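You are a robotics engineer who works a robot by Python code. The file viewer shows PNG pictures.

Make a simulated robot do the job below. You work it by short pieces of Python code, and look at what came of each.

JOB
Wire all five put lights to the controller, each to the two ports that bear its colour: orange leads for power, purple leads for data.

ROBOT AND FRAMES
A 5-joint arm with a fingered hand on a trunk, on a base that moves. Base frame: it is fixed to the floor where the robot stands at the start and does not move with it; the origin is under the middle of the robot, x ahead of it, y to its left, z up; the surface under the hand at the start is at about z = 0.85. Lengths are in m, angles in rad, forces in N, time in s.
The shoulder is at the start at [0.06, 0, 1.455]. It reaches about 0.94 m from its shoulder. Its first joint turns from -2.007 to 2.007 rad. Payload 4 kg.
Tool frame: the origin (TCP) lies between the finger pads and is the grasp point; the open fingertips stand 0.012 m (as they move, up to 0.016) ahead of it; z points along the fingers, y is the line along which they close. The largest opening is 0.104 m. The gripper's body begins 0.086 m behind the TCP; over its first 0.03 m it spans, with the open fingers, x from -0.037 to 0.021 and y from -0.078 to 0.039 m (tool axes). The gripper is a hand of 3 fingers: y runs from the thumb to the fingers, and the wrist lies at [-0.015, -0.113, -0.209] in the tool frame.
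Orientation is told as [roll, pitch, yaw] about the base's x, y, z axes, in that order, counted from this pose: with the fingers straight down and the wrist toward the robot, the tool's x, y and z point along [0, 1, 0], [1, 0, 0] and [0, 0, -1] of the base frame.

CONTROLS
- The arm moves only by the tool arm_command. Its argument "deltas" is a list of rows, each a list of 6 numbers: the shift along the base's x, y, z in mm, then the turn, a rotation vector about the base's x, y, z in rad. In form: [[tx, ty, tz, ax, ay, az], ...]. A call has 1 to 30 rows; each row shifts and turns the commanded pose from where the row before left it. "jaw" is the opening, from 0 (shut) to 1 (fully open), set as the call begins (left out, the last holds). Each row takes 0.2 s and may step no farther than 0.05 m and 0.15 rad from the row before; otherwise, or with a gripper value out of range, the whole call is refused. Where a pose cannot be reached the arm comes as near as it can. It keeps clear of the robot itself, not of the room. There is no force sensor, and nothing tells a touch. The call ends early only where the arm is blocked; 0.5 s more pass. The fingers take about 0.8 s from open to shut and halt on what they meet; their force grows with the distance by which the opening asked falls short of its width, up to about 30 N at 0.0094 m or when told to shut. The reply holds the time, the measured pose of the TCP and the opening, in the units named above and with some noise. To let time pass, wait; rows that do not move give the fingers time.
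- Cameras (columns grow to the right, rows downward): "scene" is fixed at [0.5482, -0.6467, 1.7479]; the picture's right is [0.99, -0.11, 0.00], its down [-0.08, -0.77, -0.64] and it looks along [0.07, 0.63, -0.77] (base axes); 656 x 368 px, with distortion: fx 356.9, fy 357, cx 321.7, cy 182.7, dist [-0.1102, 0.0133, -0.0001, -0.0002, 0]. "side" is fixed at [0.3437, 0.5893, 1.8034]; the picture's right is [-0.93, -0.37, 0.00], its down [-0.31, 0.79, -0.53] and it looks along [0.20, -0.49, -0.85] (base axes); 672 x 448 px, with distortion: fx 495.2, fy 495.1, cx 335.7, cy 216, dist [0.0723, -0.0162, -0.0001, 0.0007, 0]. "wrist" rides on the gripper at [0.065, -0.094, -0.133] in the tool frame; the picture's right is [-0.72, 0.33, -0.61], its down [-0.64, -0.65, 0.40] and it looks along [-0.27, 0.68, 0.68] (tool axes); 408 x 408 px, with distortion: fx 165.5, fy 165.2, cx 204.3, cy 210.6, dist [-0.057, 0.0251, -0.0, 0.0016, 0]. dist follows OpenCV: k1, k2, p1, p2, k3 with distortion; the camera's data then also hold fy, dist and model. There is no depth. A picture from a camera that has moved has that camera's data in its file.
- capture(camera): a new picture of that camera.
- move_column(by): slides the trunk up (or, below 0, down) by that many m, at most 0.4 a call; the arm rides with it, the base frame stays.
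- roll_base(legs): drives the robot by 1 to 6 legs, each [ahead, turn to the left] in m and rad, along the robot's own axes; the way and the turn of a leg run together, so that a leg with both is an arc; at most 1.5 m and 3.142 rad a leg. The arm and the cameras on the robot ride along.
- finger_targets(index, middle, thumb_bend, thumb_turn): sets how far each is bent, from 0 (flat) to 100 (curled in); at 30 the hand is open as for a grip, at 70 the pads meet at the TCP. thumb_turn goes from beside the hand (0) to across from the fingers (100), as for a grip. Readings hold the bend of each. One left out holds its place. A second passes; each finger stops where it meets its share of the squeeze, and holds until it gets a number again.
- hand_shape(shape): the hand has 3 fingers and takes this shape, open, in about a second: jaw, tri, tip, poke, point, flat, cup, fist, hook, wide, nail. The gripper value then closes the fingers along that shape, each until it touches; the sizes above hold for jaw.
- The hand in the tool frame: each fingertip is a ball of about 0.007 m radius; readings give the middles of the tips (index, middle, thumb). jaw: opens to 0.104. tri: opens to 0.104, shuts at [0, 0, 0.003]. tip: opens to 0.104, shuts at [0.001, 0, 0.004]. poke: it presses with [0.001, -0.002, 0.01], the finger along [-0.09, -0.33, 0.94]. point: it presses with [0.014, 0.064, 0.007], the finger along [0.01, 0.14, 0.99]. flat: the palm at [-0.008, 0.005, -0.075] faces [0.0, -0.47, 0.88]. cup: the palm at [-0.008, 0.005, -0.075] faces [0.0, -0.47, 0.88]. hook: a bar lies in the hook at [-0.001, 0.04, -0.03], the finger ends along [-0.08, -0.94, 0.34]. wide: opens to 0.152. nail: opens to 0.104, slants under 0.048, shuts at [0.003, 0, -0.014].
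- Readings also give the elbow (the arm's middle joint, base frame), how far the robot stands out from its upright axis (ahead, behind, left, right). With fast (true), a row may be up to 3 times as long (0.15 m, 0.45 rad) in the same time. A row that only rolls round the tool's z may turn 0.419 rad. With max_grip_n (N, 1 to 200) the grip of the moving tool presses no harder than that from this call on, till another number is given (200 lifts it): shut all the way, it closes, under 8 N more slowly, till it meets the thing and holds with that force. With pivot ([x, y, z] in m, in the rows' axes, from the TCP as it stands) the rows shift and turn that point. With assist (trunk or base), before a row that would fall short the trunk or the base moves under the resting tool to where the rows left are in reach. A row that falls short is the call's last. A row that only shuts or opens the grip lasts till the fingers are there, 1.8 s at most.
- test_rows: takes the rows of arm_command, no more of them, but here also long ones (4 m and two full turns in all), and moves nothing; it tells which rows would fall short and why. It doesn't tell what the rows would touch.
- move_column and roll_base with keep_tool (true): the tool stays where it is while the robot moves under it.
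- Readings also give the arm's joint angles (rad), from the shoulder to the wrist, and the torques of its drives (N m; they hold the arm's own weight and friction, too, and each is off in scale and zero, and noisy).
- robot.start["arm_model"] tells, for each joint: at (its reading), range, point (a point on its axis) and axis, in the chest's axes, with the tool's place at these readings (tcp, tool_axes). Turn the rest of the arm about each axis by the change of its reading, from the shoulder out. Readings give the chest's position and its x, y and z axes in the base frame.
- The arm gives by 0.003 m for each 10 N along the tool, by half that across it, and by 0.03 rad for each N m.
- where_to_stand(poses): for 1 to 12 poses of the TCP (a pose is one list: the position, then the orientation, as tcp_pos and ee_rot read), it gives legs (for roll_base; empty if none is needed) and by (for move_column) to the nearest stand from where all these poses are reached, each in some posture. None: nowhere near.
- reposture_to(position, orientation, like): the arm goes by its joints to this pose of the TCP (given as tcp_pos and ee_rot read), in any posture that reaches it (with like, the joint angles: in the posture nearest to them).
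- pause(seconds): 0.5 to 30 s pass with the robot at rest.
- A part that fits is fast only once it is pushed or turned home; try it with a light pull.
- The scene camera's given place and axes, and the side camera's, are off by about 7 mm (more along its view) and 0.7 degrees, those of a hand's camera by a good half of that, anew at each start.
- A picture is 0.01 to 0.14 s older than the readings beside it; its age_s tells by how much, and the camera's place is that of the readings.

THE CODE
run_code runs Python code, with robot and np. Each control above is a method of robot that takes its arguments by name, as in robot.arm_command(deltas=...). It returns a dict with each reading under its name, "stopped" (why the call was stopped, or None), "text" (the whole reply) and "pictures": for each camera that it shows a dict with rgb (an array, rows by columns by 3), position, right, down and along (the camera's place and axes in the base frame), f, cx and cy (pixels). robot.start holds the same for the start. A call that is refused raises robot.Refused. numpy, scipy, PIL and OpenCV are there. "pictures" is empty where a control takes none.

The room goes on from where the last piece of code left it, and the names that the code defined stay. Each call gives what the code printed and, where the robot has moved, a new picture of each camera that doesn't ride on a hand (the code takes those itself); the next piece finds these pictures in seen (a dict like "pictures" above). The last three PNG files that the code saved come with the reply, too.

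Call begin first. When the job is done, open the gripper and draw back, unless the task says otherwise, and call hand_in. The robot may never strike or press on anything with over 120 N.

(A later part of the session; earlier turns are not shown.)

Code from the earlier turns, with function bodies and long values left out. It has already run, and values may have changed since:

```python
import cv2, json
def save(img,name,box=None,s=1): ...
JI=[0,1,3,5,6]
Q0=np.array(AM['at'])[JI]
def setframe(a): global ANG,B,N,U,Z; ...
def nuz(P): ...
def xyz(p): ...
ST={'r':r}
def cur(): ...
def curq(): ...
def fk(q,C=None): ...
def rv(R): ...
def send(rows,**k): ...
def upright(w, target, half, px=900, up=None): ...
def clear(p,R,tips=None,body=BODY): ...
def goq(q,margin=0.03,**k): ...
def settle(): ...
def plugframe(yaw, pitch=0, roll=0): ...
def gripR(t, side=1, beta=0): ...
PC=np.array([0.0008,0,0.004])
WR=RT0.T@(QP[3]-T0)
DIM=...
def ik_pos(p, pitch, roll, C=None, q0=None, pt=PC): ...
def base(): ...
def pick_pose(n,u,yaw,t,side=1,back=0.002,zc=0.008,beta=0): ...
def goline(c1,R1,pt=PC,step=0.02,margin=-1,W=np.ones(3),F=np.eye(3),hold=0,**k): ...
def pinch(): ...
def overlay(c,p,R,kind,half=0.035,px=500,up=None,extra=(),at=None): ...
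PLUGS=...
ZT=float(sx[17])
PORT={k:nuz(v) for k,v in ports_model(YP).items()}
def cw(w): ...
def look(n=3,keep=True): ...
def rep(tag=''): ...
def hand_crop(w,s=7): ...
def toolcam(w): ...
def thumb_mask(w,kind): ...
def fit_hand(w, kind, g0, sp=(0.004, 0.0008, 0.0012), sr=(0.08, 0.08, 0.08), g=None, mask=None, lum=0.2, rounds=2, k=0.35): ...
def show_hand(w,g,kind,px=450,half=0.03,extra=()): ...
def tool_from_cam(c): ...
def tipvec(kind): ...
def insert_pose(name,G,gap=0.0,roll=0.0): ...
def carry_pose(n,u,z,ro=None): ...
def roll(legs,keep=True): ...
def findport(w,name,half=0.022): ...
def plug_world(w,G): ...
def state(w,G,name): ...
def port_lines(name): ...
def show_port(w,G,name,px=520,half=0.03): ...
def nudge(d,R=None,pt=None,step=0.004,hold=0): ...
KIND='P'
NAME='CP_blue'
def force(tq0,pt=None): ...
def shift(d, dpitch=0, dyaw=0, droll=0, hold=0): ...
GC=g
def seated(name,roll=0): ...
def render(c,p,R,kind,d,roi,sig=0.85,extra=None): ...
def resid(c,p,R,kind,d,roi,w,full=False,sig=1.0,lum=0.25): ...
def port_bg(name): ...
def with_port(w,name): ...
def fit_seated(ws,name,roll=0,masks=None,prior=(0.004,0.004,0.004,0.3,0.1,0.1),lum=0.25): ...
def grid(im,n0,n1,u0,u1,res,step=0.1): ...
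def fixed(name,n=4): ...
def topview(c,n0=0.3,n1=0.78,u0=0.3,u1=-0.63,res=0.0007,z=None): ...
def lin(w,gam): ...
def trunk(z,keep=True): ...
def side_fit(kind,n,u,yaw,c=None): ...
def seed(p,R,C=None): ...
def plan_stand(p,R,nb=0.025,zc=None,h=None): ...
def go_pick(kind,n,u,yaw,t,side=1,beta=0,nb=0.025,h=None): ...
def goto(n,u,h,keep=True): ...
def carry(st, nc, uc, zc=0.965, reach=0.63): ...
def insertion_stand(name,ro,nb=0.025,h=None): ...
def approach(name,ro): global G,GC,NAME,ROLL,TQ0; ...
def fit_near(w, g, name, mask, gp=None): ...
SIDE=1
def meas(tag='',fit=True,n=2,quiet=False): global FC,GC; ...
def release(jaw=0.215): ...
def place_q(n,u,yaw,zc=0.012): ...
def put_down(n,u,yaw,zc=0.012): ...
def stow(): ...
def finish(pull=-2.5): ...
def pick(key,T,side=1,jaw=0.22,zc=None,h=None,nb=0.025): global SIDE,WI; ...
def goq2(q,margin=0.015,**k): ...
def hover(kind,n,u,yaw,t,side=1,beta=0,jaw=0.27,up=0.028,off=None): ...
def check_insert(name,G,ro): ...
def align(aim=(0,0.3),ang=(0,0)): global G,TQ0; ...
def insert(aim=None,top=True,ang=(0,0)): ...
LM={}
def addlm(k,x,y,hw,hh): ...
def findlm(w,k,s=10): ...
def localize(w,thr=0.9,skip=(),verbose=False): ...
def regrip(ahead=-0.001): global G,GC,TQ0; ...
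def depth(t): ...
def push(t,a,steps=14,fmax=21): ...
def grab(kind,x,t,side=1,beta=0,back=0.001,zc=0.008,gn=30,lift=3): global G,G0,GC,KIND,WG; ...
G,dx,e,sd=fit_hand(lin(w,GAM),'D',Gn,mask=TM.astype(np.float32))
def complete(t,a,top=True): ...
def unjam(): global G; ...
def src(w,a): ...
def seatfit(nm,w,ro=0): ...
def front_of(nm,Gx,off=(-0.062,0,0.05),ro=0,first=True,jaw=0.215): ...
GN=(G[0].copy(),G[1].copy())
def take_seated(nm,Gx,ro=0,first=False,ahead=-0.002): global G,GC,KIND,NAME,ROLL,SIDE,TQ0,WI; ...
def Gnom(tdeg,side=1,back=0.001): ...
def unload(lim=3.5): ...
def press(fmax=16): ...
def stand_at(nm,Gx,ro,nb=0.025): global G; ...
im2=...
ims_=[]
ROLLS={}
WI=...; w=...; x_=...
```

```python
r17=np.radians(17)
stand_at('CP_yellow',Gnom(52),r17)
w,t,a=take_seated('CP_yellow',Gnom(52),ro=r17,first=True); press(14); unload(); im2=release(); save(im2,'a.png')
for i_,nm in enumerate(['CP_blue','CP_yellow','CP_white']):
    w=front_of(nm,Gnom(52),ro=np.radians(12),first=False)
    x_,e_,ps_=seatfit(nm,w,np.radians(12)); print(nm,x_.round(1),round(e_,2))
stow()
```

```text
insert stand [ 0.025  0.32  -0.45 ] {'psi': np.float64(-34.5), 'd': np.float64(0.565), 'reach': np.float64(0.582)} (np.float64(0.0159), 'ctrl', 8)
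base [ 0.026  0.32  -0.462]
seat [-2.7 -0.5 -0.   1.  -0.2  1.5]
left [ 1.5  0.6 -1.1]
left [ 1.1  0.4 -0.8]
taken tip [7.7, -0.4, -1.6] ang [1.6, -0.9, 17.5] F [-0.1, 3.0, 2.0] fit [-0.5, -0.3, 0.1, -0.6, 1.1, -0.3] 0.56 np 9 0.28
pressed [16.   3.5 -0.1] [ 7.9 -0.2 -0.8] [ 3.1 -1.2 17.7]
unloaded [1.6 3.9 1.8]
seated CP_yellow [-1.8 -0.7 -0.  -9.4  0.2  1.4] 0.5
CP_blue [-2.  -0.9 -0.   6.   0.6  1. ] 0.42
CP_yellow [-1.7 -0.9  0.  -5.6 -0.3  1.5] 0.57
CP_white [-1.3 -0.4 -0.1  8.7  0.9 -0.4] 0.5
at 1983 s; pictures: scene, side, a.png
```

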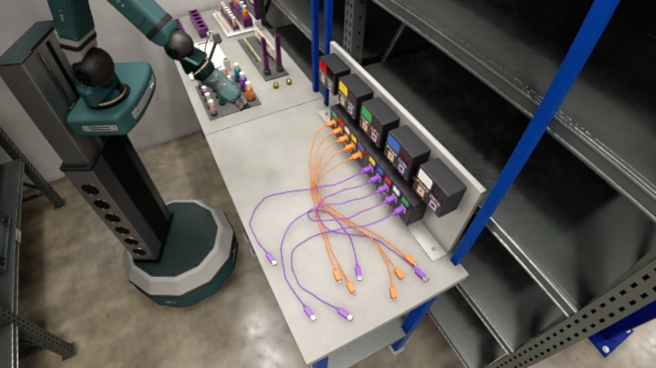

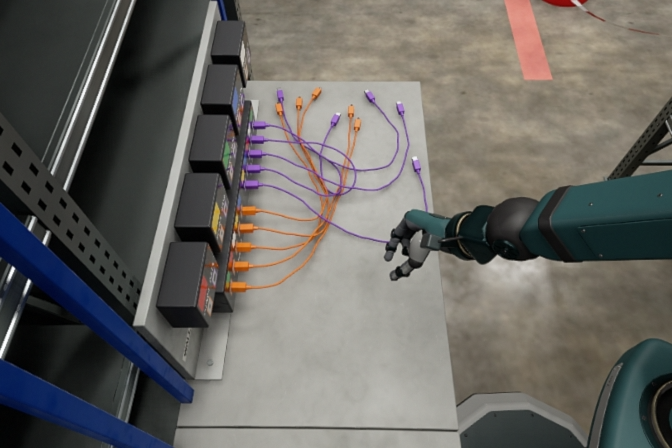

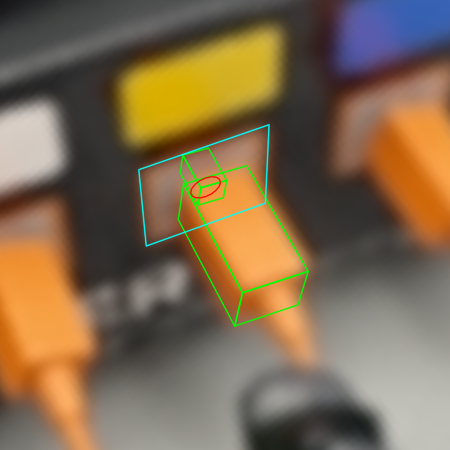

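```python
FREE={'p10':('D',0.356,-0.322,-88),'p9':('D',0.383,-0.508,-84),'p8':('D',0.461,-0.551,-66),'o7':('P',0.496,-0.452,-97),'o6':('P',0.513,-0.498,-90),'p5':('D',0.553,-0.467,-107),'o3':('P',0.604,-0.56,-107),'o2':('P',0.649,-0.525,-89),'X':('D',0.70,-0.553,-81),'o1':('P',0.70,-0.505,-77)}
TARGET={'p10':'LD_yellow','p9':'LD_red','p8':'LD_green','o7':'LP_green','o6':'LP_red','p5':'LD_white','o3':'LP_blue','o2':'LP_yellow','X':'LD_blue','o1':'LP_white'}
SOURCE={k:'C'+v[1:] for k,v in TARGET.items()}
cs_=fixed('side',4)
for k_,(kd,n_,u_,y_) in FREE.items():
    x_,e_=side_fit(kd,n_,u_,np.radians(y_),cs_); PLUGS[k_]=(kd,x_[0],x_[1],np.degrees(x_[2])); print(k_,np.round(PLUGS[k_][1:],4),round(e_,2))
print({k:np.round(v[0],3).tolist() for k,v in LM.items()}, Q0, WR)
```

```text
p10 [  0.3562  -0.3194 -80.5493] 0.36
p9 [  0.3847  -0.5053 -80.639 ] 0.37
p8 [  0.4617  -0.5489 -64.5505] 0.4
o7 [  0.4964  -0.45   -98.693 ] 0.44
o6 [  0.5128  -0.4965 -92.2666] 0.47
p5 [   0.5537   -0.4654 -110.8999] 0.38
o3 [   0.6045   -0.5612 -116.4002] 0.4
o2 [  0.6488  -0.5239 -90.0342] 0.41
X [  0.6998  -0.5522 -76.6066] 0.74
o1 [  0.6994  -0.5018 -75.1529] 0.64
{'cl0': [0.746, 0.03, 0.955], 'cl1': [0.746, -0.014, 0.955], 'cl2': [0.746, -0.057, 0.955], 'cl3': [0.746, -0.1, 0.955], 'cl4': [0.746, -0.143, 0.955], 'cl5': [0.746, -0.211, 0.955], 'cl6': [0.746, -0.254, 0.955], 'cl7': [0.746, -0.297, 0.955], 'cl8': [0.746, -0.34, 0.955], 'cl9': [0.746, -0.384, 0.955], 'tP': [0.746, -0.057, 0.89], 'tD': [0.746, -0.297, 0.89], 'll0': [0.746, 0.118, 1.096], 'lp0': [0.746, 0.12, 1.07], 'ld0': [0.746, 0.069, 1.07], 'll1': [0.746, -0.017, 1.096], 'lp1': [0.746, -0.016, 1.07], 'ld1': [0.746, -0.066, 1.07], 'll2': [0.746, -0.153, 1.096], 'lp2': [0.746, -0.152, 1.07], 'ld2': [0.746, -0.202, 1.07], 'll3':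 [0.746, -0.288, 1.096], 'lp3': [0.746, -0.287, 1.07], 'ld3': [0.746, -0.337, 1.07], 'll4': [0.746, -0.423, 1.096], 'lp4': [0.746, -0.422, 1.07], 'ld4': [0.746, -0.472, 1.07]} [-0.0122  1.2017  2.5386 -1.2444  0.0101] [-0.015  -0.1134 -0.2093]
at 1983 s; pictures: none, as the robot has not moved
```

```python
OFF2=(0.03,0.0)
def stand2(key,tdeg,nb,h=-np.pi/2,side=-1):
    kind,n,u,y=PLUGS[key]; p,R=pick_pose(n,u,np.radians(y),np.radians(tdeg),side); st,info=plan_stand(p,R,nb,h=h)
    print('stand',np.round(st,3),info,clear(p,R)); return st,info
def drive(st):
    b=base()
    if abs(b[1]-st[1])>0.012 or abs(b[2]-st[2])>0.1 or abs(b[0]-st[0])>0.012:
        stow(); assert goto(*st,keep=False)
    print('base',np.round(base(),3))
def hover2(key,tdeg,jaw=0.23,side=-1):
    kind,n,u,y=PLUGS[key]
    x,e,w=hover(kind,n,u,np.radians(y),np.radians(tdeg),side,jaw=jaw)
    im0=overlay(w,xyz([x[0],x[1],ZT+0.006]),plugframe(x[2]),kind,0.04,450); return x,e,w,im0
for t_ in (10,15,20,25): stand2('p10',t_,-0.1)
st,info=stand2('p10',20,-0.1); drive(st)
x,e,w,im0=hover2('p10',20); print(curq())
save(np.hstack([im0,cv2.resize(np.asarray(w['rgb'],np.float32),(450,450))]),'a.png')
```

```text
stand [-0.1   -0.234 -1.571] {'psi': np.float64(-3.5), 'd': np.float64(0.341), 'reach': np.float64(0.367)} (np.float64(-0.0007), 'table', 8)
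stand [-0.1   -0.18  -1.571] {'psi': np.float64(-9.5), 'd': np.float64(0.342), 'reach': np.float64(0.369)} (np.float64(-0.0006), 'table', 8)
stand [-0.1   -0.129 -1.571] {'psi': np.float64(-15.0), 'd': np.float64(0.346), 'reach': np.float64(0.374)} (np.float64(-0.0006), 'table', 8)
stand [-0.1   -0.082 -1.571] {'psi': np.float64(-19.8), 'd': np.float64(0.353), 'reach': np.float64(0.382)} (np.float64(-0.0005), 'table', 8)
stand [-0.1   -0.129 -1.571] {'psi': np.float64(-15.0), 'd': np.float64(0.346), 'reach': np.float64(0.374)} (np.float64(-0.0006), 'table', 8)
base [-0.097 -0.13  -1.568]
hover fit [ 0.3567 -0.32  ] -81.8 0.49
[-1.253  0.738  2.224 -0.539 -0.585]
at 2001 s; pictures: scene, side, a.png
```

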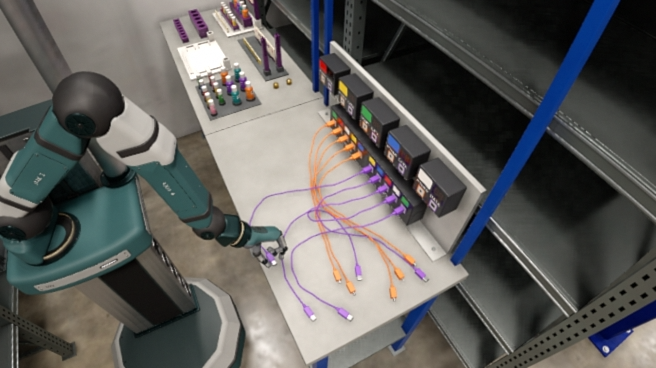

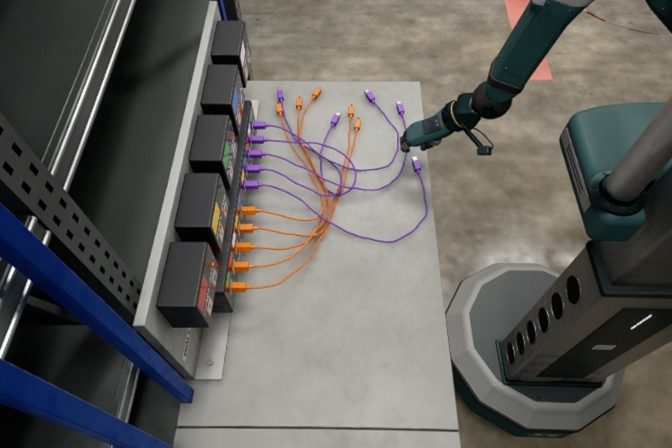

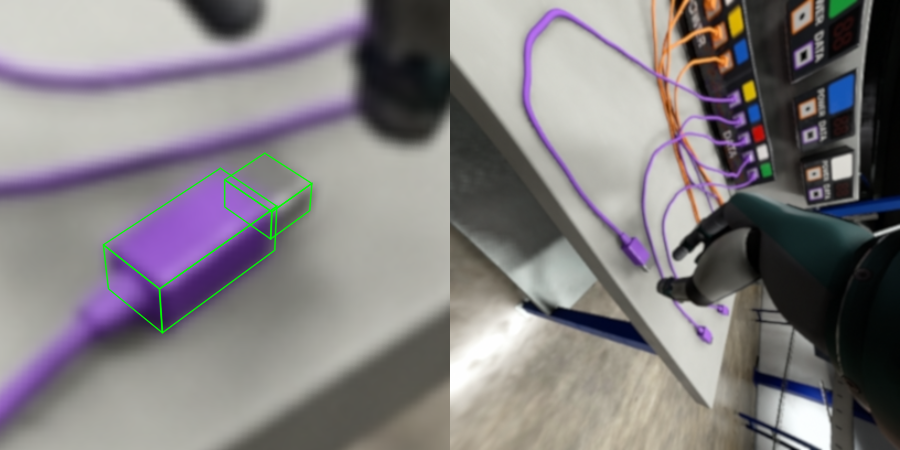

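```python
def grab2(kind,x,tdeg,side=-1,zc=0.008,gn=18,back=0.001):
    global G,GC,KIND,WI
    KIND=kind; t=np.radians(tdeg); p,R=pick_pose(*x,t,side,back=back,zc=zc); c=p+R@PC
    goline(c+[0,0,0.02],R); goline(c+[0,0,0.005],R,step=0.007); settle(); tq=np.array(ST['r']['joint torques'])[JI]
    goline(c,R,step=0.003); settle(); print('down',(nuz(pinch()-c)*1000).round(1),'dtq',(np.array(ST['r']['joint torques'])[JI]-tq).round(1),'rot err',np.degrees(nuz(rv(cur()[1]@R.T))).round(1))
    send([[0]*6]*3,jaw=0.0,max_grip_n=gn); rep('closed')
    Rt=cur()[1]; Rp=Rt.T@plugframe(x[2]); G=GC=(PC+Rp@np.array([back,0,0.0055-zc]),Rp)
    send([[0,0,3,0,0,0]]*2+[[0,0,8,0,0,0]]*3); w=look(keep=False); rep('lifted')
    return show_hand(w,G,kind,450)
im1=grab2('D',x,20)
save(np.hstack([im1,upright(fixed('side',2),pinch(),0.08,450)]),'a.png')
```

```text
down [-0.7  0.7 -0. ] dtq [-0.3 -0.8  0.4  0.   0. ] rot err [0.5 0.2 0.4]
closed pinch [ 0.356  -0.3185  0.8593] w 0.0098 tips [0.0026, 0.0105, 0.004] [-0.0006, -0.0127, 0.0036] tq [ -0.44 -16.29  -2.38  -0.57   0.15]
lifted pinch [ 0.3562 -0.3188  0.8886] w 0.01 tips [0.004, 0.0111, 0.0035] [0.0038, -0.0138, 0.0031] tq [ -0.21 -15.75  -2.31  -0.79   0.15]
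at 2008 s; pictures: scene, side, a.png
```

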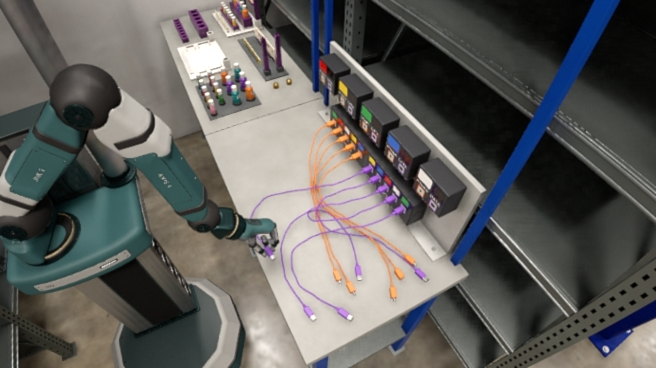

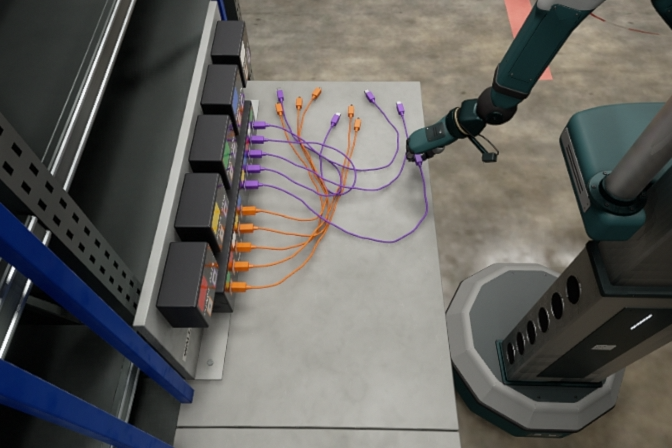

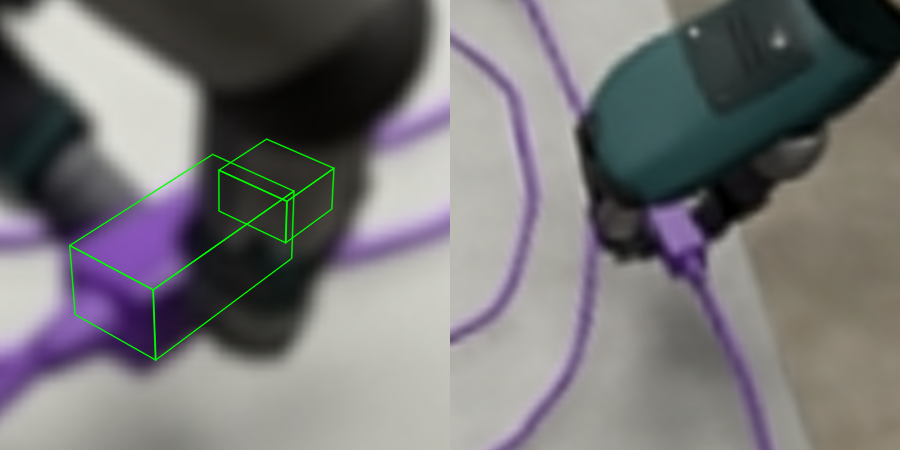

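```python
def plug_yaw(q=None):
    R=fk(curq() if q is None else q)[1]; v=nuz(R@G[1][:,0]); return np.degrees(np.arctan2(v[1],v[0]))
def hold_q(n,u,z,yaw,pitch=np.pi/2):
    q,e=ik_pos(xyz([n,u,z]),pitch,curq()[4])
    for i in range(3):
        d=np.radians((plug_yaw(q)-yaw+180)%360-180); q,e=ik_pos(xyz([n,u,z]),pitch,float(np.clip(q[4]+d,-2.97,2.97)),q0=q)
    assert e<0.003, e
    return q
def hold_at(n,u,z,yaw,pitch=np.pi/2,margin=0.006,step=0.02):
    q=hold_q(n,u,z,yaw,pitch); assert abs(q[4]-curq()[4])<2.4
    r=goline(xyz([n,u,z]),fk(q)[1],margin=margin,step=step)
    print('hold',nuz(pinch()).round(3),'yaw %.0f'%plug_yaw(),'q',curq().round(2),r['stopped'] or '')
def slide(du):
    h=base()[2]; assert abs(abs(h)-np.pi/2)<0.06
    r=roll([[du*np.sign(h),0]],keep=False); print('base',np.round(base(),3),'pinch',nuz(pinch()).round(3),r['stopped'] or '')
def tv(): return topview(fixed('side',2),n0=0.25,res=0.0013)
ims_=[]
hold_at(0.35,-0.31,0.97,-120); ims_.append(tv())
slide(0.12); hold_at(0.33,-0.19,0.99,-170); ims_.append(tv())
slide(0.14); hold_at(0.35,-0.05,0.99,-215); ims_.append(tv())
slide(0.14); hold_at(0.39,0.05,0.97,-250); ims_.append(tv())
save(np.vstack([np.hstack(ims_[:2]),np.hstack(ims_[2:])]),'a.png')
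```

```text
hold [ 0.352 -0.309  0.969] yaw -120 q [-1.27  0.66  1.76  0.71  0.01] 
base [-0.096 -0.012 -1.568] pinch [ 0.351 -0.192  0.972] 
hold [ 0.329 -0.19   0.99 ] yaw -170 q [-1.21  0.53  1.94  0.68  0.82] 
base [-0.098  0.129 -1.569] pinch [ 0.328 -0.048  0.989] 
hold [ 0.351 -0.053  0.99 ] yaw 145 q [-1.23  0.51  1.97  0.66  1.62] 
base [-0.097  0.269 -1.569] pinch [0.35  0.088 0.99 ] 
hold [0.391 0.05  0.97 ] yaw 110 q [-1.22  0.62  1.85  0.68  2.22]
at 2026 s; pictures: scene, side, a.png
```

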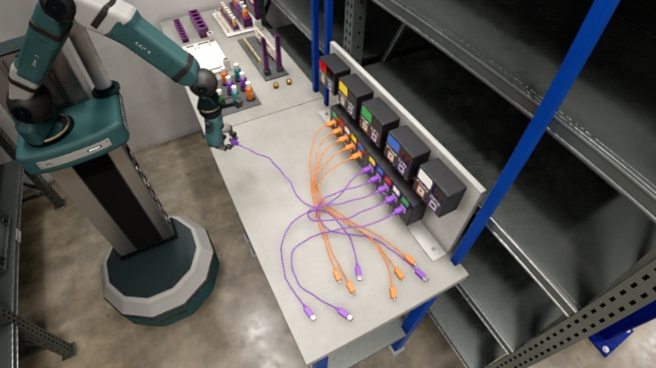

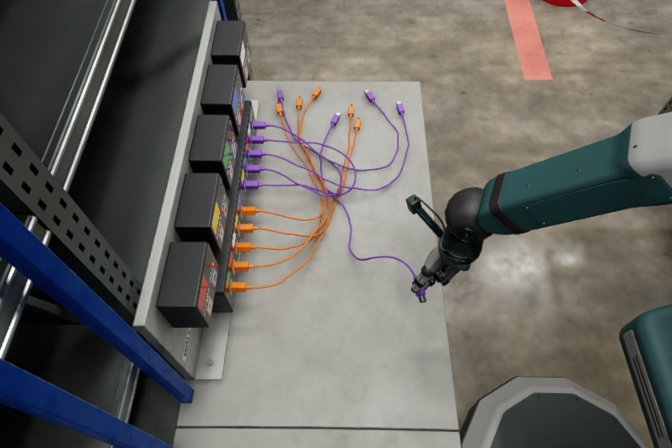

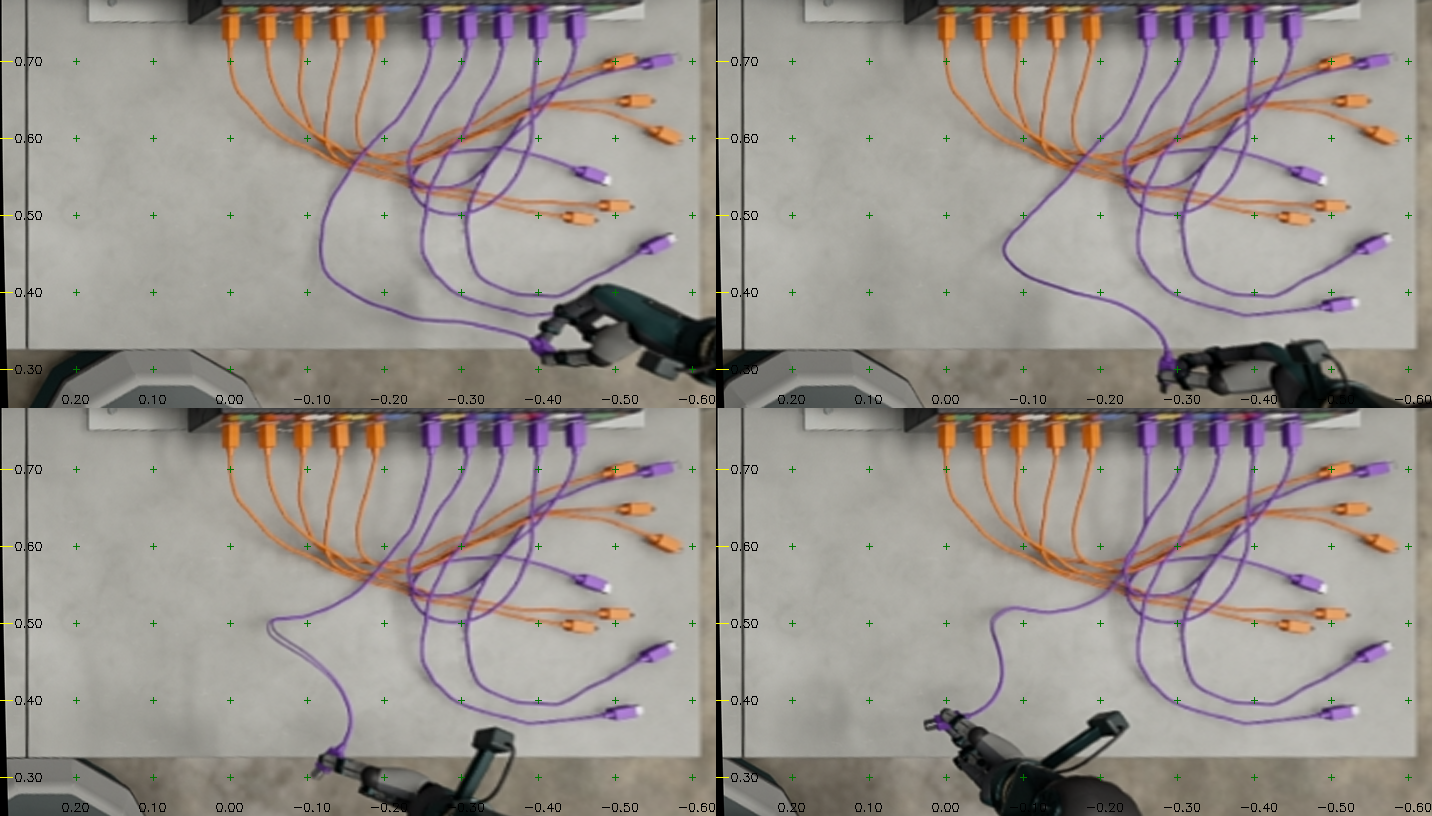

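```python
def lay(key,n,u,yaw,zc=0.0085):
    R=plugframe(np.radians(yaw))@G[1].T; p=xyz([n,u,ZT+zc])-R@G[0]; b=base(); st,info=plan_stand(p,R,b[0],h=b[2]); print('lay stand',np.round(st,3),info)
    if abs(st[1]-b[1])>0.03: assert not roll([[(st[1]-b[1])*np.sign(b[2]),0]],keep=True)['stopped']
    hold_at(n,u,ZT+0.07,yaw,pitch=np.radians(100))
    q,Rq=place_q(n,u,np.radians(yaw),zc); print('q',q.round(2)); c=xyz([n,u,ZT+zc])
    goline(c+[0,0,0.025],Rq,G[0],margin=0.003); goline(c+[0,0,0.006],Rq,G[0],step=0.008); goline(c,Rq,G[0],step=0.003); settle()
    send([[0]*6]*4,jaw=0.26); goline(pinch()+[0,0,0.035],cur()[1],step=0.01)
    hold_at(min(n,0.45),u,ZT+0.17,yaw); q=curq(); q[4]=0.9; goq(q,margin=0.02); stow()
    PLUGS[key]=(KIND,n,u,yaw)
lay('p10',0.42,0.085,85)
save(topview(fixed('side'),res=0.0009),'a.png')
```

```text
lay stand [-0.097  0.418 -1.569] {'psi': np.float64(-28.5), 'd': np.float64(0.711), 'reach': np.float64(0.725)}
hold [0.42  0.085 0.921] yaw 85 q [-1.08  0.95  1.36  1.    2.55] 
place: yaw 85 pitch -3 roll -5 4.449893160506462e-05 (np.float64(0.0015), 'table', 8)
q [-1.08  1.65  0.21  1.89  2.62]
hold [0.42  0.084 1.02 ] yaw 86 q [-1.07  0.68  1.56  0.92  2.51]
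at 2049 s; pictures: scene, side, a.png
```

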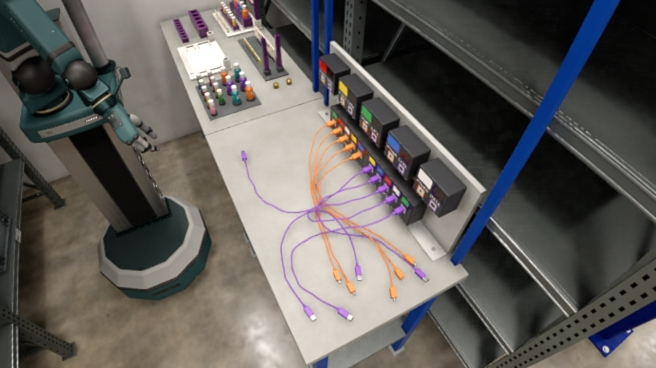

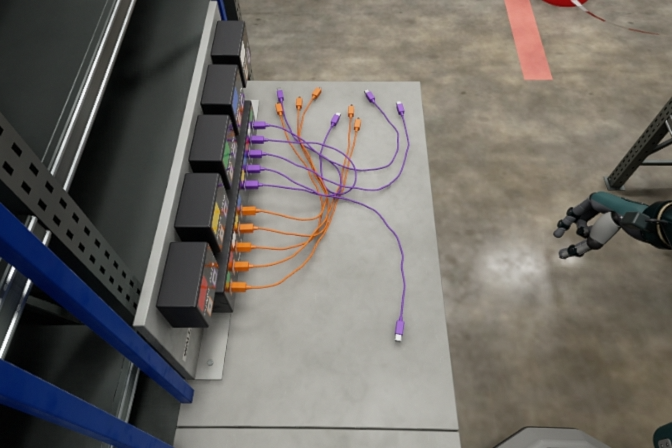

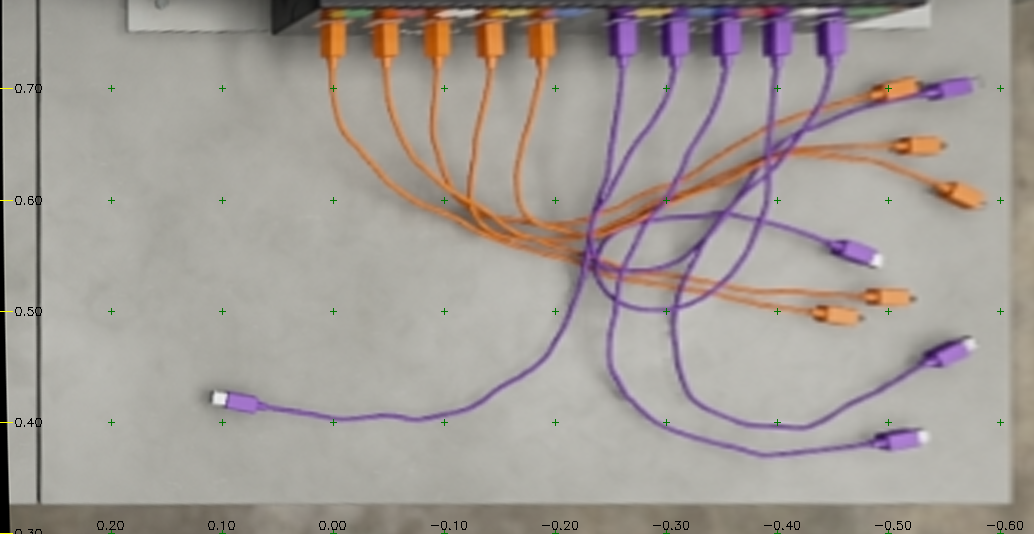

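```python
def refit(key,n=None,u=None,yaw=None):
    kd,n0,u0,y0=PLUGS[key]; x,e=side_fit(kd,n0 if n is None else n,u0 if u is None else u,np.radians(y0 if yaw is None else yaw))
    PLUGS[key]=(kd,x[0],x[1],np.degrees(x[2])); print(key,np.round(PLUGS[key][1:],4),round(e,2))
refit('p10',0.418,0.082,80)
def pick1(key,tdeg,nb=-0.02,zc=None,h=None):
    global SIDE
    SIDE=1; kind,n,u,y=PLUGS[key]; p,R=pick_pose(n,u,np.radians(y),np.radians(tdeg),1); st,info=plan_stand(p,R,nb,h=h); print(np.round(st,3),info)
    assert info['reach']<0.68
    drive(st); pick(key,np.radians(tdeg),1,zc=zc,h=st[2],nb=nb)
pick1('p10',56,nb=-0.04,zc=0.0074)
st,info=insertion_stand('LD_yellow',0)
```

```text
p10 [ 0.4188  0.0851 79.0671] 0.34
[-0.04  -0.297  0.45 ] {'psi': np.float64(36.8), 'd': np.float64(0.322), 'reach': np.float64(0.403)}
base [-0.044 -0.302  0.472]
stand [-0.04  -0.297  0.45 ] {'psi': np.float64(36.8), 'd': np.float64(0.322), 'reach': np.float64(0.403)}
base [-0.044 -0.302  0.472]
hover fit [0.4192 0.0852] 80.2 0.27
down [-0.9 -0.3  0. ] dtq [-0.8  1.5  0.1  0.8 -0.2] rot err [-0.2 -0.6 -0.6]
closed pinch [0.4184 0.0841 0.8587] w 0.0064 tips [0.0005, 0.0113, 0.004] [0.0019, -0.0126, 0.0028] tq [  0.22 -16.85  -0.64  -0.48  -0.02]
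closed fit [ 0.9 -0.9] 1.9 0.4
G0 vs pinch [ 1.  -0.9 -2.2]
lifted pinch [0.4169 0.0849 0.8875] w 0.0071 tips [0.0005, 0.0113, 0.004] [0.001, -0.0131, 0.0033] tq [ -0.11 -17.63  -1.47  -1.1    0.13]
lift fit [ 0.3  0.1 -0.5 -0.2 -0.  -0.7] 0.48
insert stand [ 0.025  0.531 -0.45 ] {'psi': np.float64(-44.3), 'd': np.float64(0.644), 'reach': np.float64(0.646)} (np.float64(0.0176), 'lights', 10)
at 2073 s; pictures: scene, side, a.png
```

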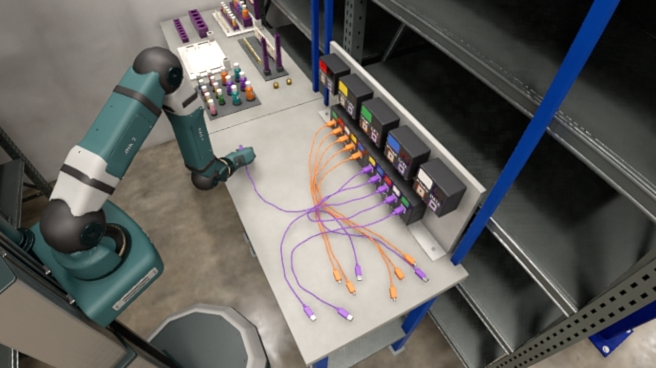

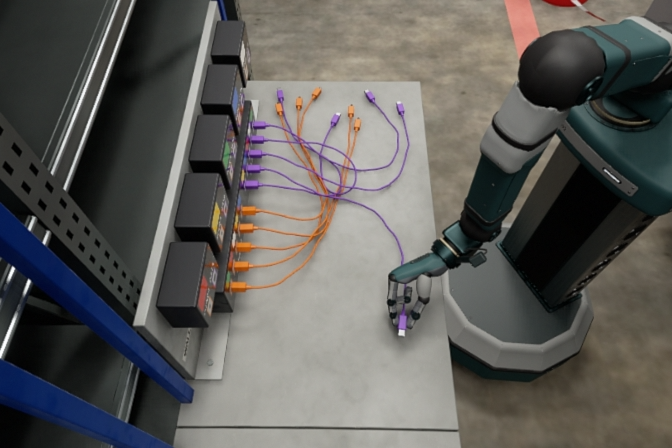

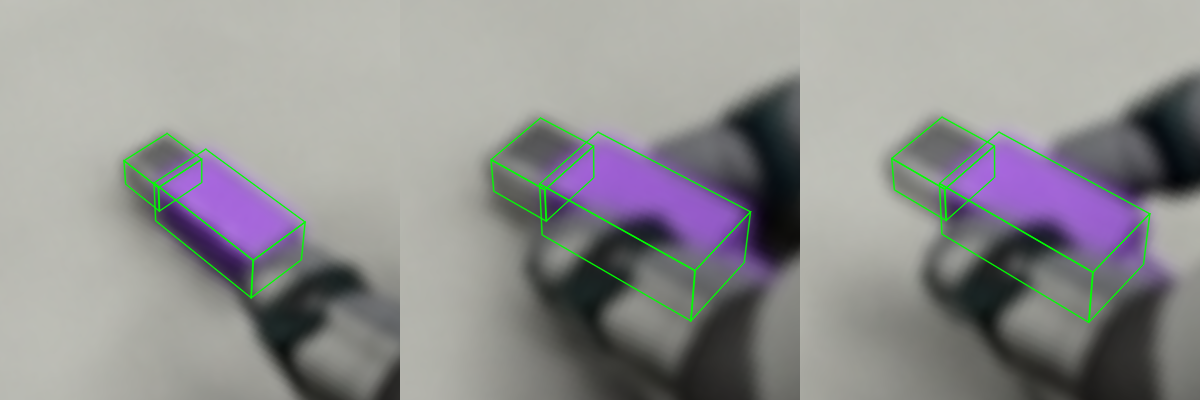

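```python
goline(pinch()+[0,0,0.06],cur()[1])
carry(st,0.49,0.07,zc=1.03)
print(curq())
approach('LD_yellow',0); check_insert('LD_yellow',G,0)
w=look(keep=False); w2,k_,e_=localize(w,skip=(NAME,),verbose=True)
w,t,a=meas('far')
save(np.hstack([show_port(w,GC,NAME,500,0.04),cv2.resize(np.asarray(w['rgb'],np.float32),(500,500))]),'a.png')
```

```text
carry 0.07 0.074 0.078
base [ 0.023  0.53  -0.477] t 2143.0
[ 0.363  0.948  1.033  1.162 -0.216]
final q [ 0.2807  1.1912  0.8959 -0.0543  1.1815] err 0.0 [ 0.2 -0.2  0.8] clear (np.float64(0.0483), 'lights', 7) cam n [0.6611 0.0353 1.1857]
[-0.2848  0.4858 -0.7638  1.159   0.1874 -0.208 ] [('LP_yellow', [-0.14, 0.15]), ('LP_green', [-0.04, 0.09]), ('LD_green', [-0.0, -0.07]), ('LP_blue', [-0.04, -0.02]), ('cl1', [0.06, -0.0]), ('cl2', [0.06, 0.03]), ('cl8', [-0.0, 0.14]), ('ll1', [-0.14, -0.12]), ('lp1', [0.07, -0.03]), ('ld1', [0.03, -0.06]), ('lp2', [0.0, -0.13]), ('ld2', [0.04, 0.35]), ('ll3', [0.17, -0.05]), ('ll4', [-0.01, -0.09])]
far tip [-25.0, -0.8, 1.3] ang [-4.0, 7.7, 0.5] F [-2.4, 2.2, 1.4] fit [0.5, 0.1, -0.1, 0.4, -8.0, -3.3] 0.31 np 15 0.1
at 2151 s; pictures: scene, side, a.png
```

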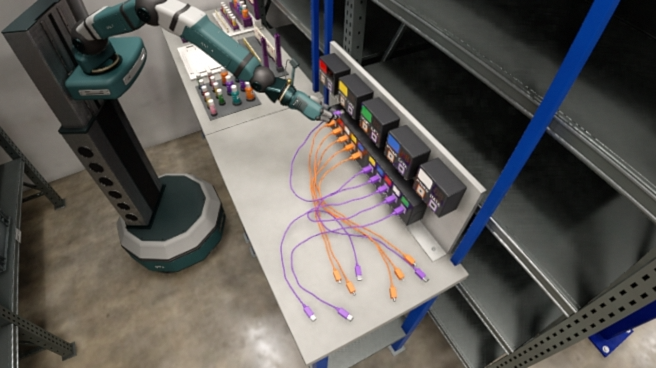

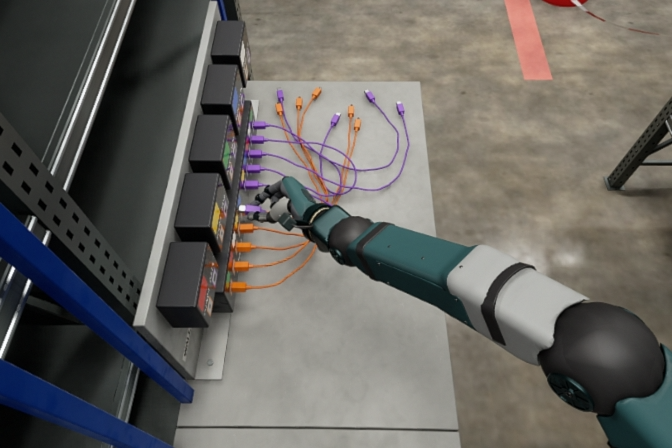

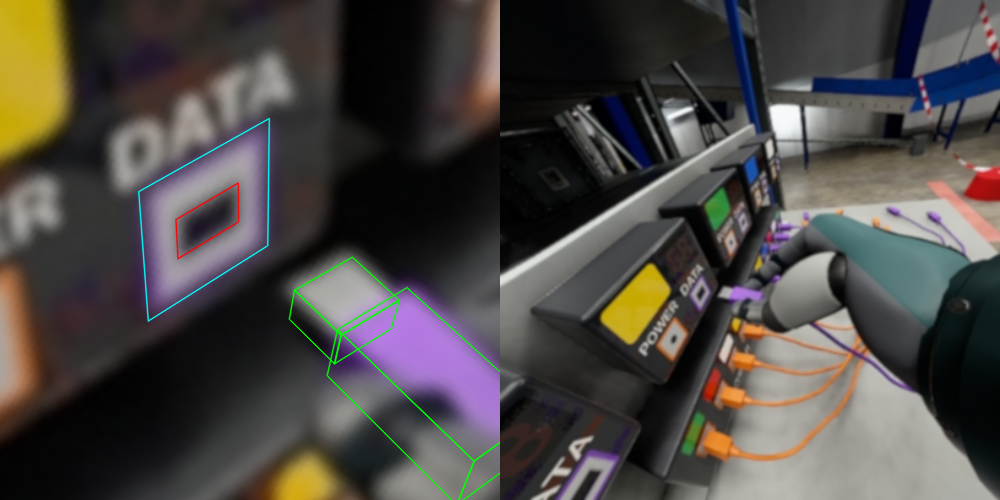

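```python
w,t,a=align((-0.6,-0.4),(-1.2,-1.2))
save(np.hstack([show_port(w,GC,NAME,500,0.03),upright(w,xyz(PORT[NAME]-[0.01,0,0]),0.03,500),upright(fixed('side',3),pinch(),0.06,500)]),'a.png')
```

```text
8mm tip [-9.2, -0.9, -0.2] ang [-0.3, -0.1, -0.3] F [-2.8, 2.5, 1.8] fit [-0.3, 0.0, -0.1, -0.3, -0.8, -0.7] 0.32 np 9 0.15
4mm tip [-5.1, -0.9, -0.4] ang [-0.4, -0.7, -0.2] F [-3.1, 2.7, 2.3] fit [-0.4, 0.0, -0.1, -0.1, -0.1, -0.9] 0.32 np 7 0.13
clear (np.float64(0.0611), 'lights', 5)
at 2155 s; pictures: scene, side, a.png
```

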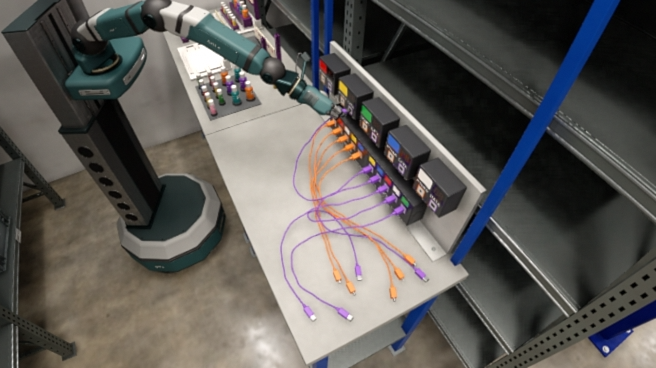

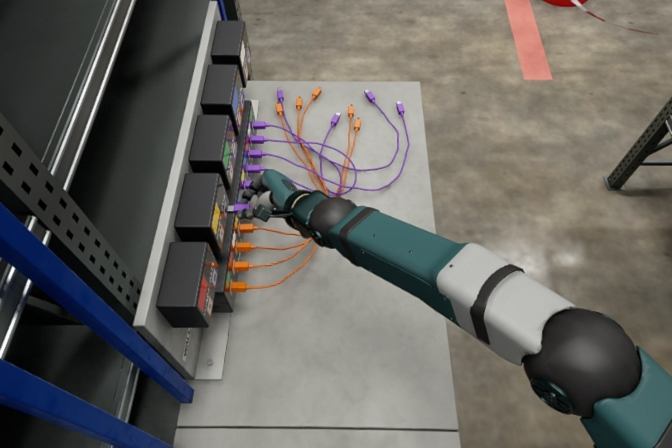

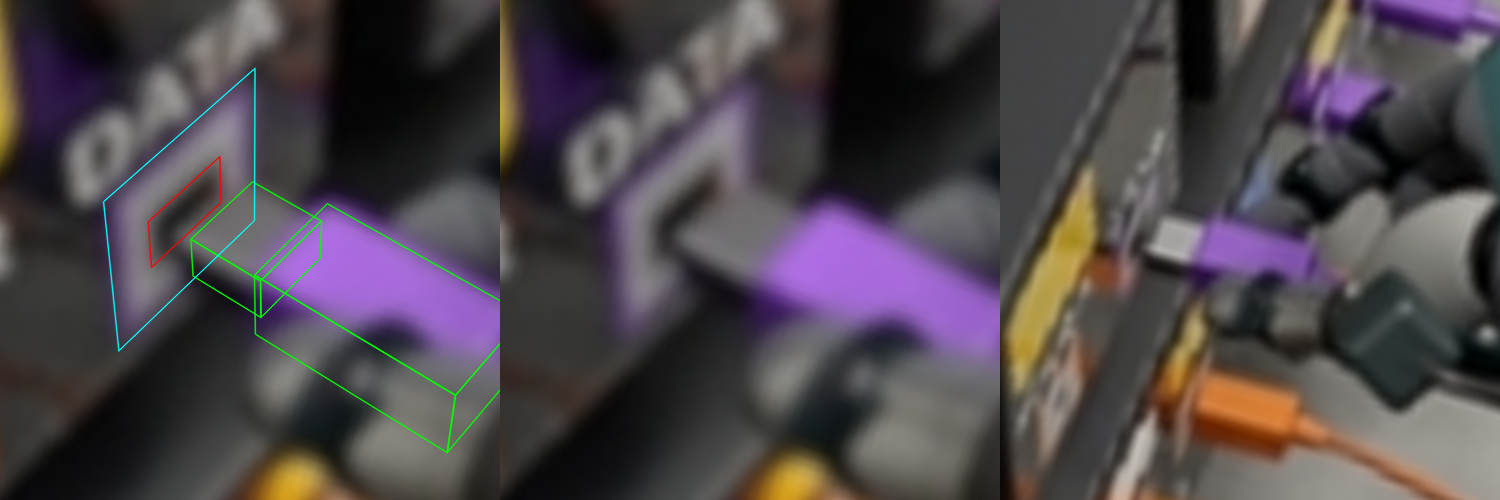

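```python
def rock(sgn=1,lim=7.5):
    for i in range(8):
        shift([0.6 if FC[0]<17 else 0,1.2*sgn,0]); w,t,a=meas('rock')
        if depth(t)>DIM[KIND]['tl']*1000-1.7: return 'in',w,t,a
        if sgn*FC[1]>lim: break
    return 'stuck',w,t,a
def home(fmax=14):
    for i in range(5):
        if FC[0]>fmax: break
        shift([1.8,0,0]); w,t,a=meas('press')
    w,t0_,a=meas('home',quiet=True)
    for i in range(12):
        shift([-3 if FC[0]>4 else -1.5,0,0]); w,t,a=meas('pull',quiet=True)
        if FC[0]<-3 or depth(t)<depth(t0_)-2: break
    held=depth(t)>depth(t0_)-1.3; print('pulled',FC.round(1),'tip',t.round(1),'held' if held else 'CAME OUT')
    if not held: return False
    press(10); unload(); return True
def three(w): return np.hstack([show_port(w,GC,NAME,450,0.03),upright(w,xyz(PORT[NAME]-[0.01,0,0]),0.03,450),upright(fixed('side',2),pinch(),0.06,450)])
st_,w,t,a=push(t,a,fmax=19); print(st_)
save(three(w),'a.png')
```

```text
push tip [-2.7, -0.9, 0.3] ang [-0.0, 0.1, -0.2] F [0.5, -0.1, 0.1] fit [-0.1, 0.0, 0.0, -0.1, -0.7, 0.3] 0.32 np 5 0.12
push tip [-1.3, -1.0, 0.4] ang [-0.5, -1.1, -0.2] F [0.2, 0.1, 0.3] fit [-0.1, -0.0, 0.0, 0.0, 0.5, -0.1] 0.33 np 7 0.1
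push tip [-0.4, -1.1, -0.2] ang [-0.5, -1.7, -0.1] F [2.2, 0.7, 0.3] fit [-0.3, -0.1, 0.0, 0.0, 1.2, -0.2] 0.30 np 6 0.11
push tip [1.0, -1.5, -0.9] ang [-0.1, -3.8, 0.1] F [4.1, 1.4, -0.1] fit [-0.6, -0.6, 0.4, 0.1, 3.3, 0.1] 0.34 np 6 0.12
push tip [3.2, -1.3, -0.7] ang [0.6, -3.8, 0.6] F [4.2, 1.3, 0.1] fit [-0.8, -0.6, 0.4, 0.6, 3.4, 0.6] 0.38 np 5 0.1
push tip [4.1, -1.3, -0.5] ang [0.9, -3.0, 0.4] F [5.4, 1.2, 0.3] fit [-1.0, -0.5, 0.3, 0.4, 2.6, 0.9] 0.33 np 6 0.13
push tip [4.8, -1.3, -0.4] ang [1.0, -2.5, 0.4] F [8.4, 0.1, 0.2] fit [-1.2, -0.4, 0.2, 0.3, 2.0, 1.0] 0.36 np 7 0.16
push tip [5.4, -1.1, -0.3] ang [1.5, -2.6, 0.5] F [11.5, 0.7, -0.1] fit [-1.5, -0.4, 0.2, 0.4, 2.1, 1.5] 0.40 np 5 0.12
push tip [5.9, -0.9, 0.1] ang [1.9, -2.5, 0.3] F [14.1, 1.2, -0.1] fit [-1.9, -0.4, 0.2, 0.3, 2.0, 1.7] 0.35 np 3 0.13
push tip [6.7, -0.9, 0.1] ang [2.1, -2.7, 0.1] F [16.6, 0.2, 0.4] fit [-2.2, -0.3, 0.2, 0.0, 2.2, 1.8] 0.37 np 6 0.08
push tip [7.3, -0.5, 0.2] ang [2.3, -2.8, 0.4] F [16.8, 0.4, 1.1] fit [-2.8, -0.2, 0.1, 0.2, 2.3, 2.0] 0.38 np 6 0.1
push tip [7.7, -0.5, -0.0] ang [2.0, -3.3, 0.5] F [19.6, -0.8, 0.8] fit [-3.3, -0.1, -0.0, 0.1, 2.8, 1.8] 0.38 np 5 0.11
stuck
at 2167 s; pictures: scene, side, a.png
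```

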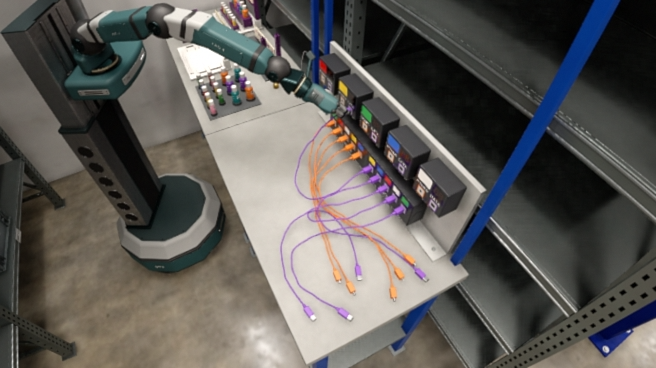

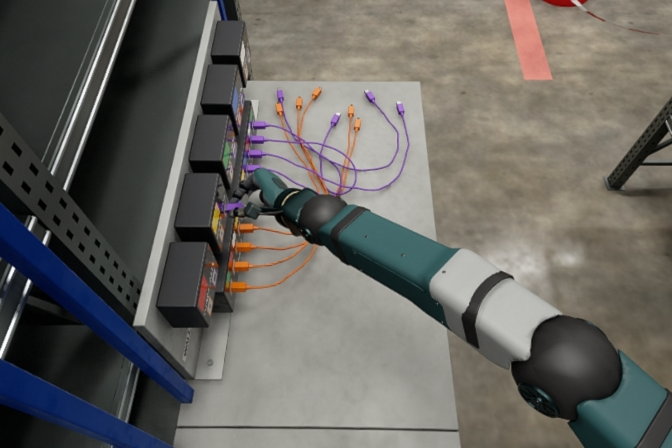

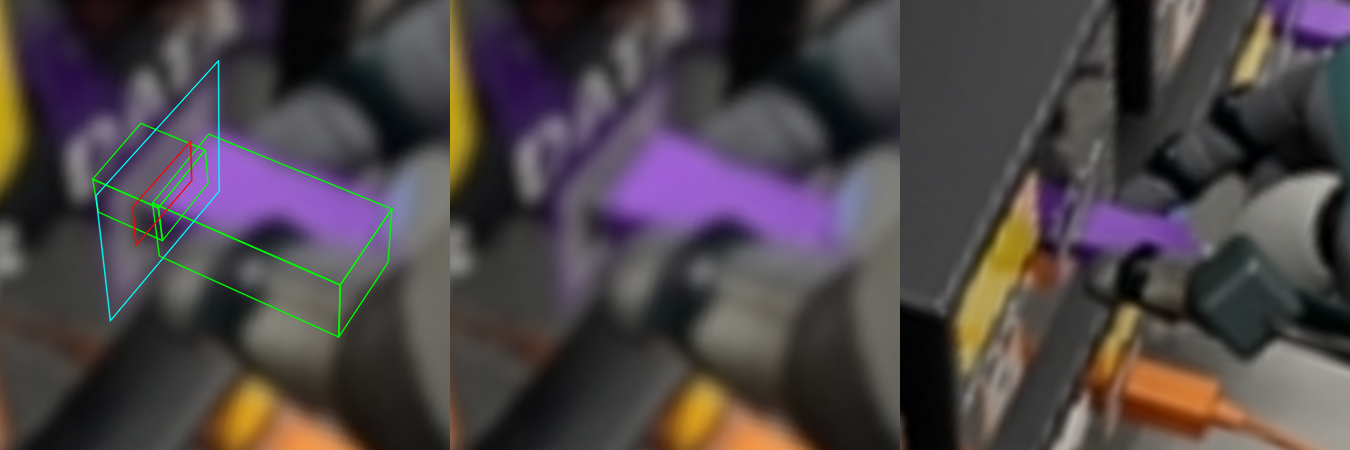

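```python
st_,w,t,a=rock(1,6); print(st_)
save(three(w),'a.png')
```

```text
rock tip [7.7, -0.6, -0.1] ang [1.8, -3.3, 0.5] F [19.3, 0.2, -0.1] fit [-3.3, -0.1, 0.0, 0.2, 2.8, 1.6] 0.35 np 5 0.11
rock tip [7.8, -0.5, -0.0] ang [1.8, -3.0, 0.4] F [19.7, 1.5, -0.8] fit [-3.4, -0.2, 0.1, 0.1, 2.5, 1.6] 0.37 np 5 0.1
rock tip [9.3, -0.2, 0.3] ang [1.5, -1.4, 0.1] F [14.9, 4.8, 0.1] fit [-3.5, -0.3, 0.2, -0.1, 1.1, 1.3] 0.34 np 5 0.13
in
at 2170 s; pictures: scene, side, a.png
```

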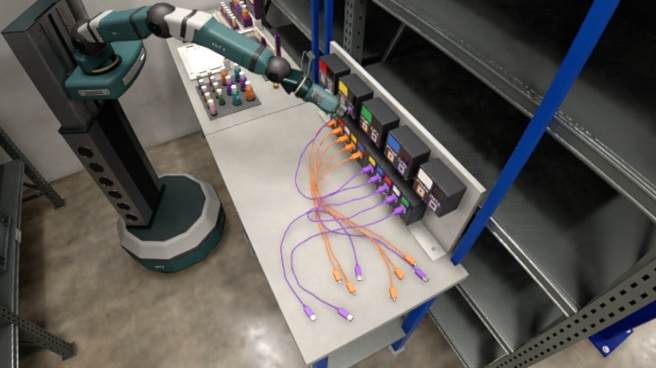

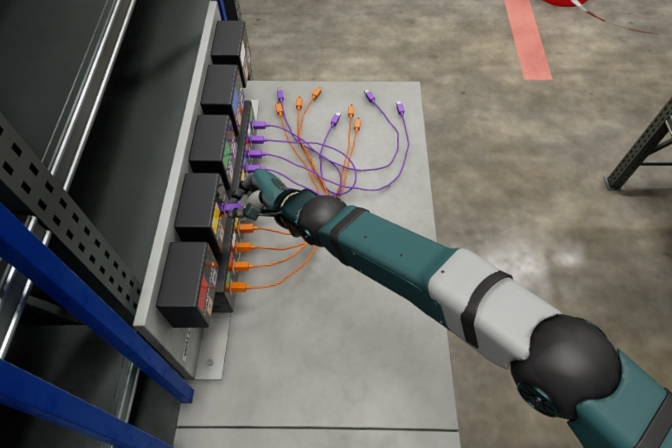

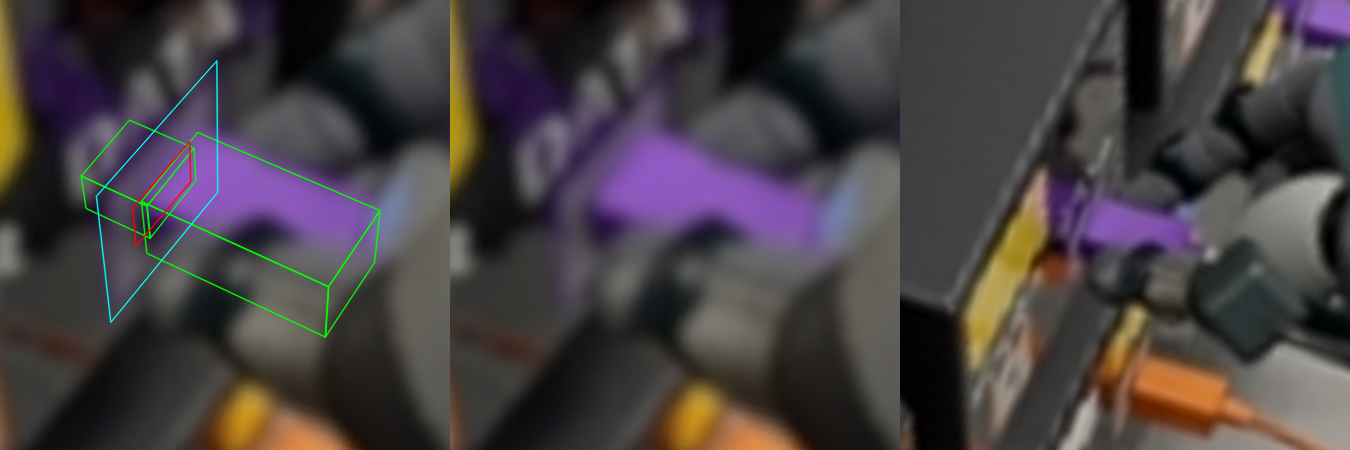

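```python
def leave():
    im2=release(); goline(pinch()+xyz([-0.06,0.02,0.02]),cur()[1]); stow()
    c=fixed('side',3); save(np.hstack([im2,upright(c,xyz(PORT[NAME]-[0.12,0,0.08]),0.25,450)]),'a.png'); save(topview(c,res=0.0009),'b.png')
ok_=home(17); print(ok_)
if ok_: leave()
```

```text
press tip [9.3, -0.2, -0.1] ang [1.6, -2.7, 0.3] F [17.6, 4.7, 1.1] fit [-3.7, -0.3, 0.0, -0.0, 2.3, 1.2] 0.35 np 4 0.11
pulled [-3.2  6.1  0.1] tip [9.2 0.2 1.3] held
pressed [11.4  3.6  0.7] [ 9.6 -0.2  0. ] [ 1.6 -1.2  0.1]
unloaded [ 2.9  4.9 -1. ]
True
seated LD_yellow [-1.6  0.   0.  -0.9  1.6  0.7] 0.7
at 2190 s; pictures: scene, side, a.png, b.png
```

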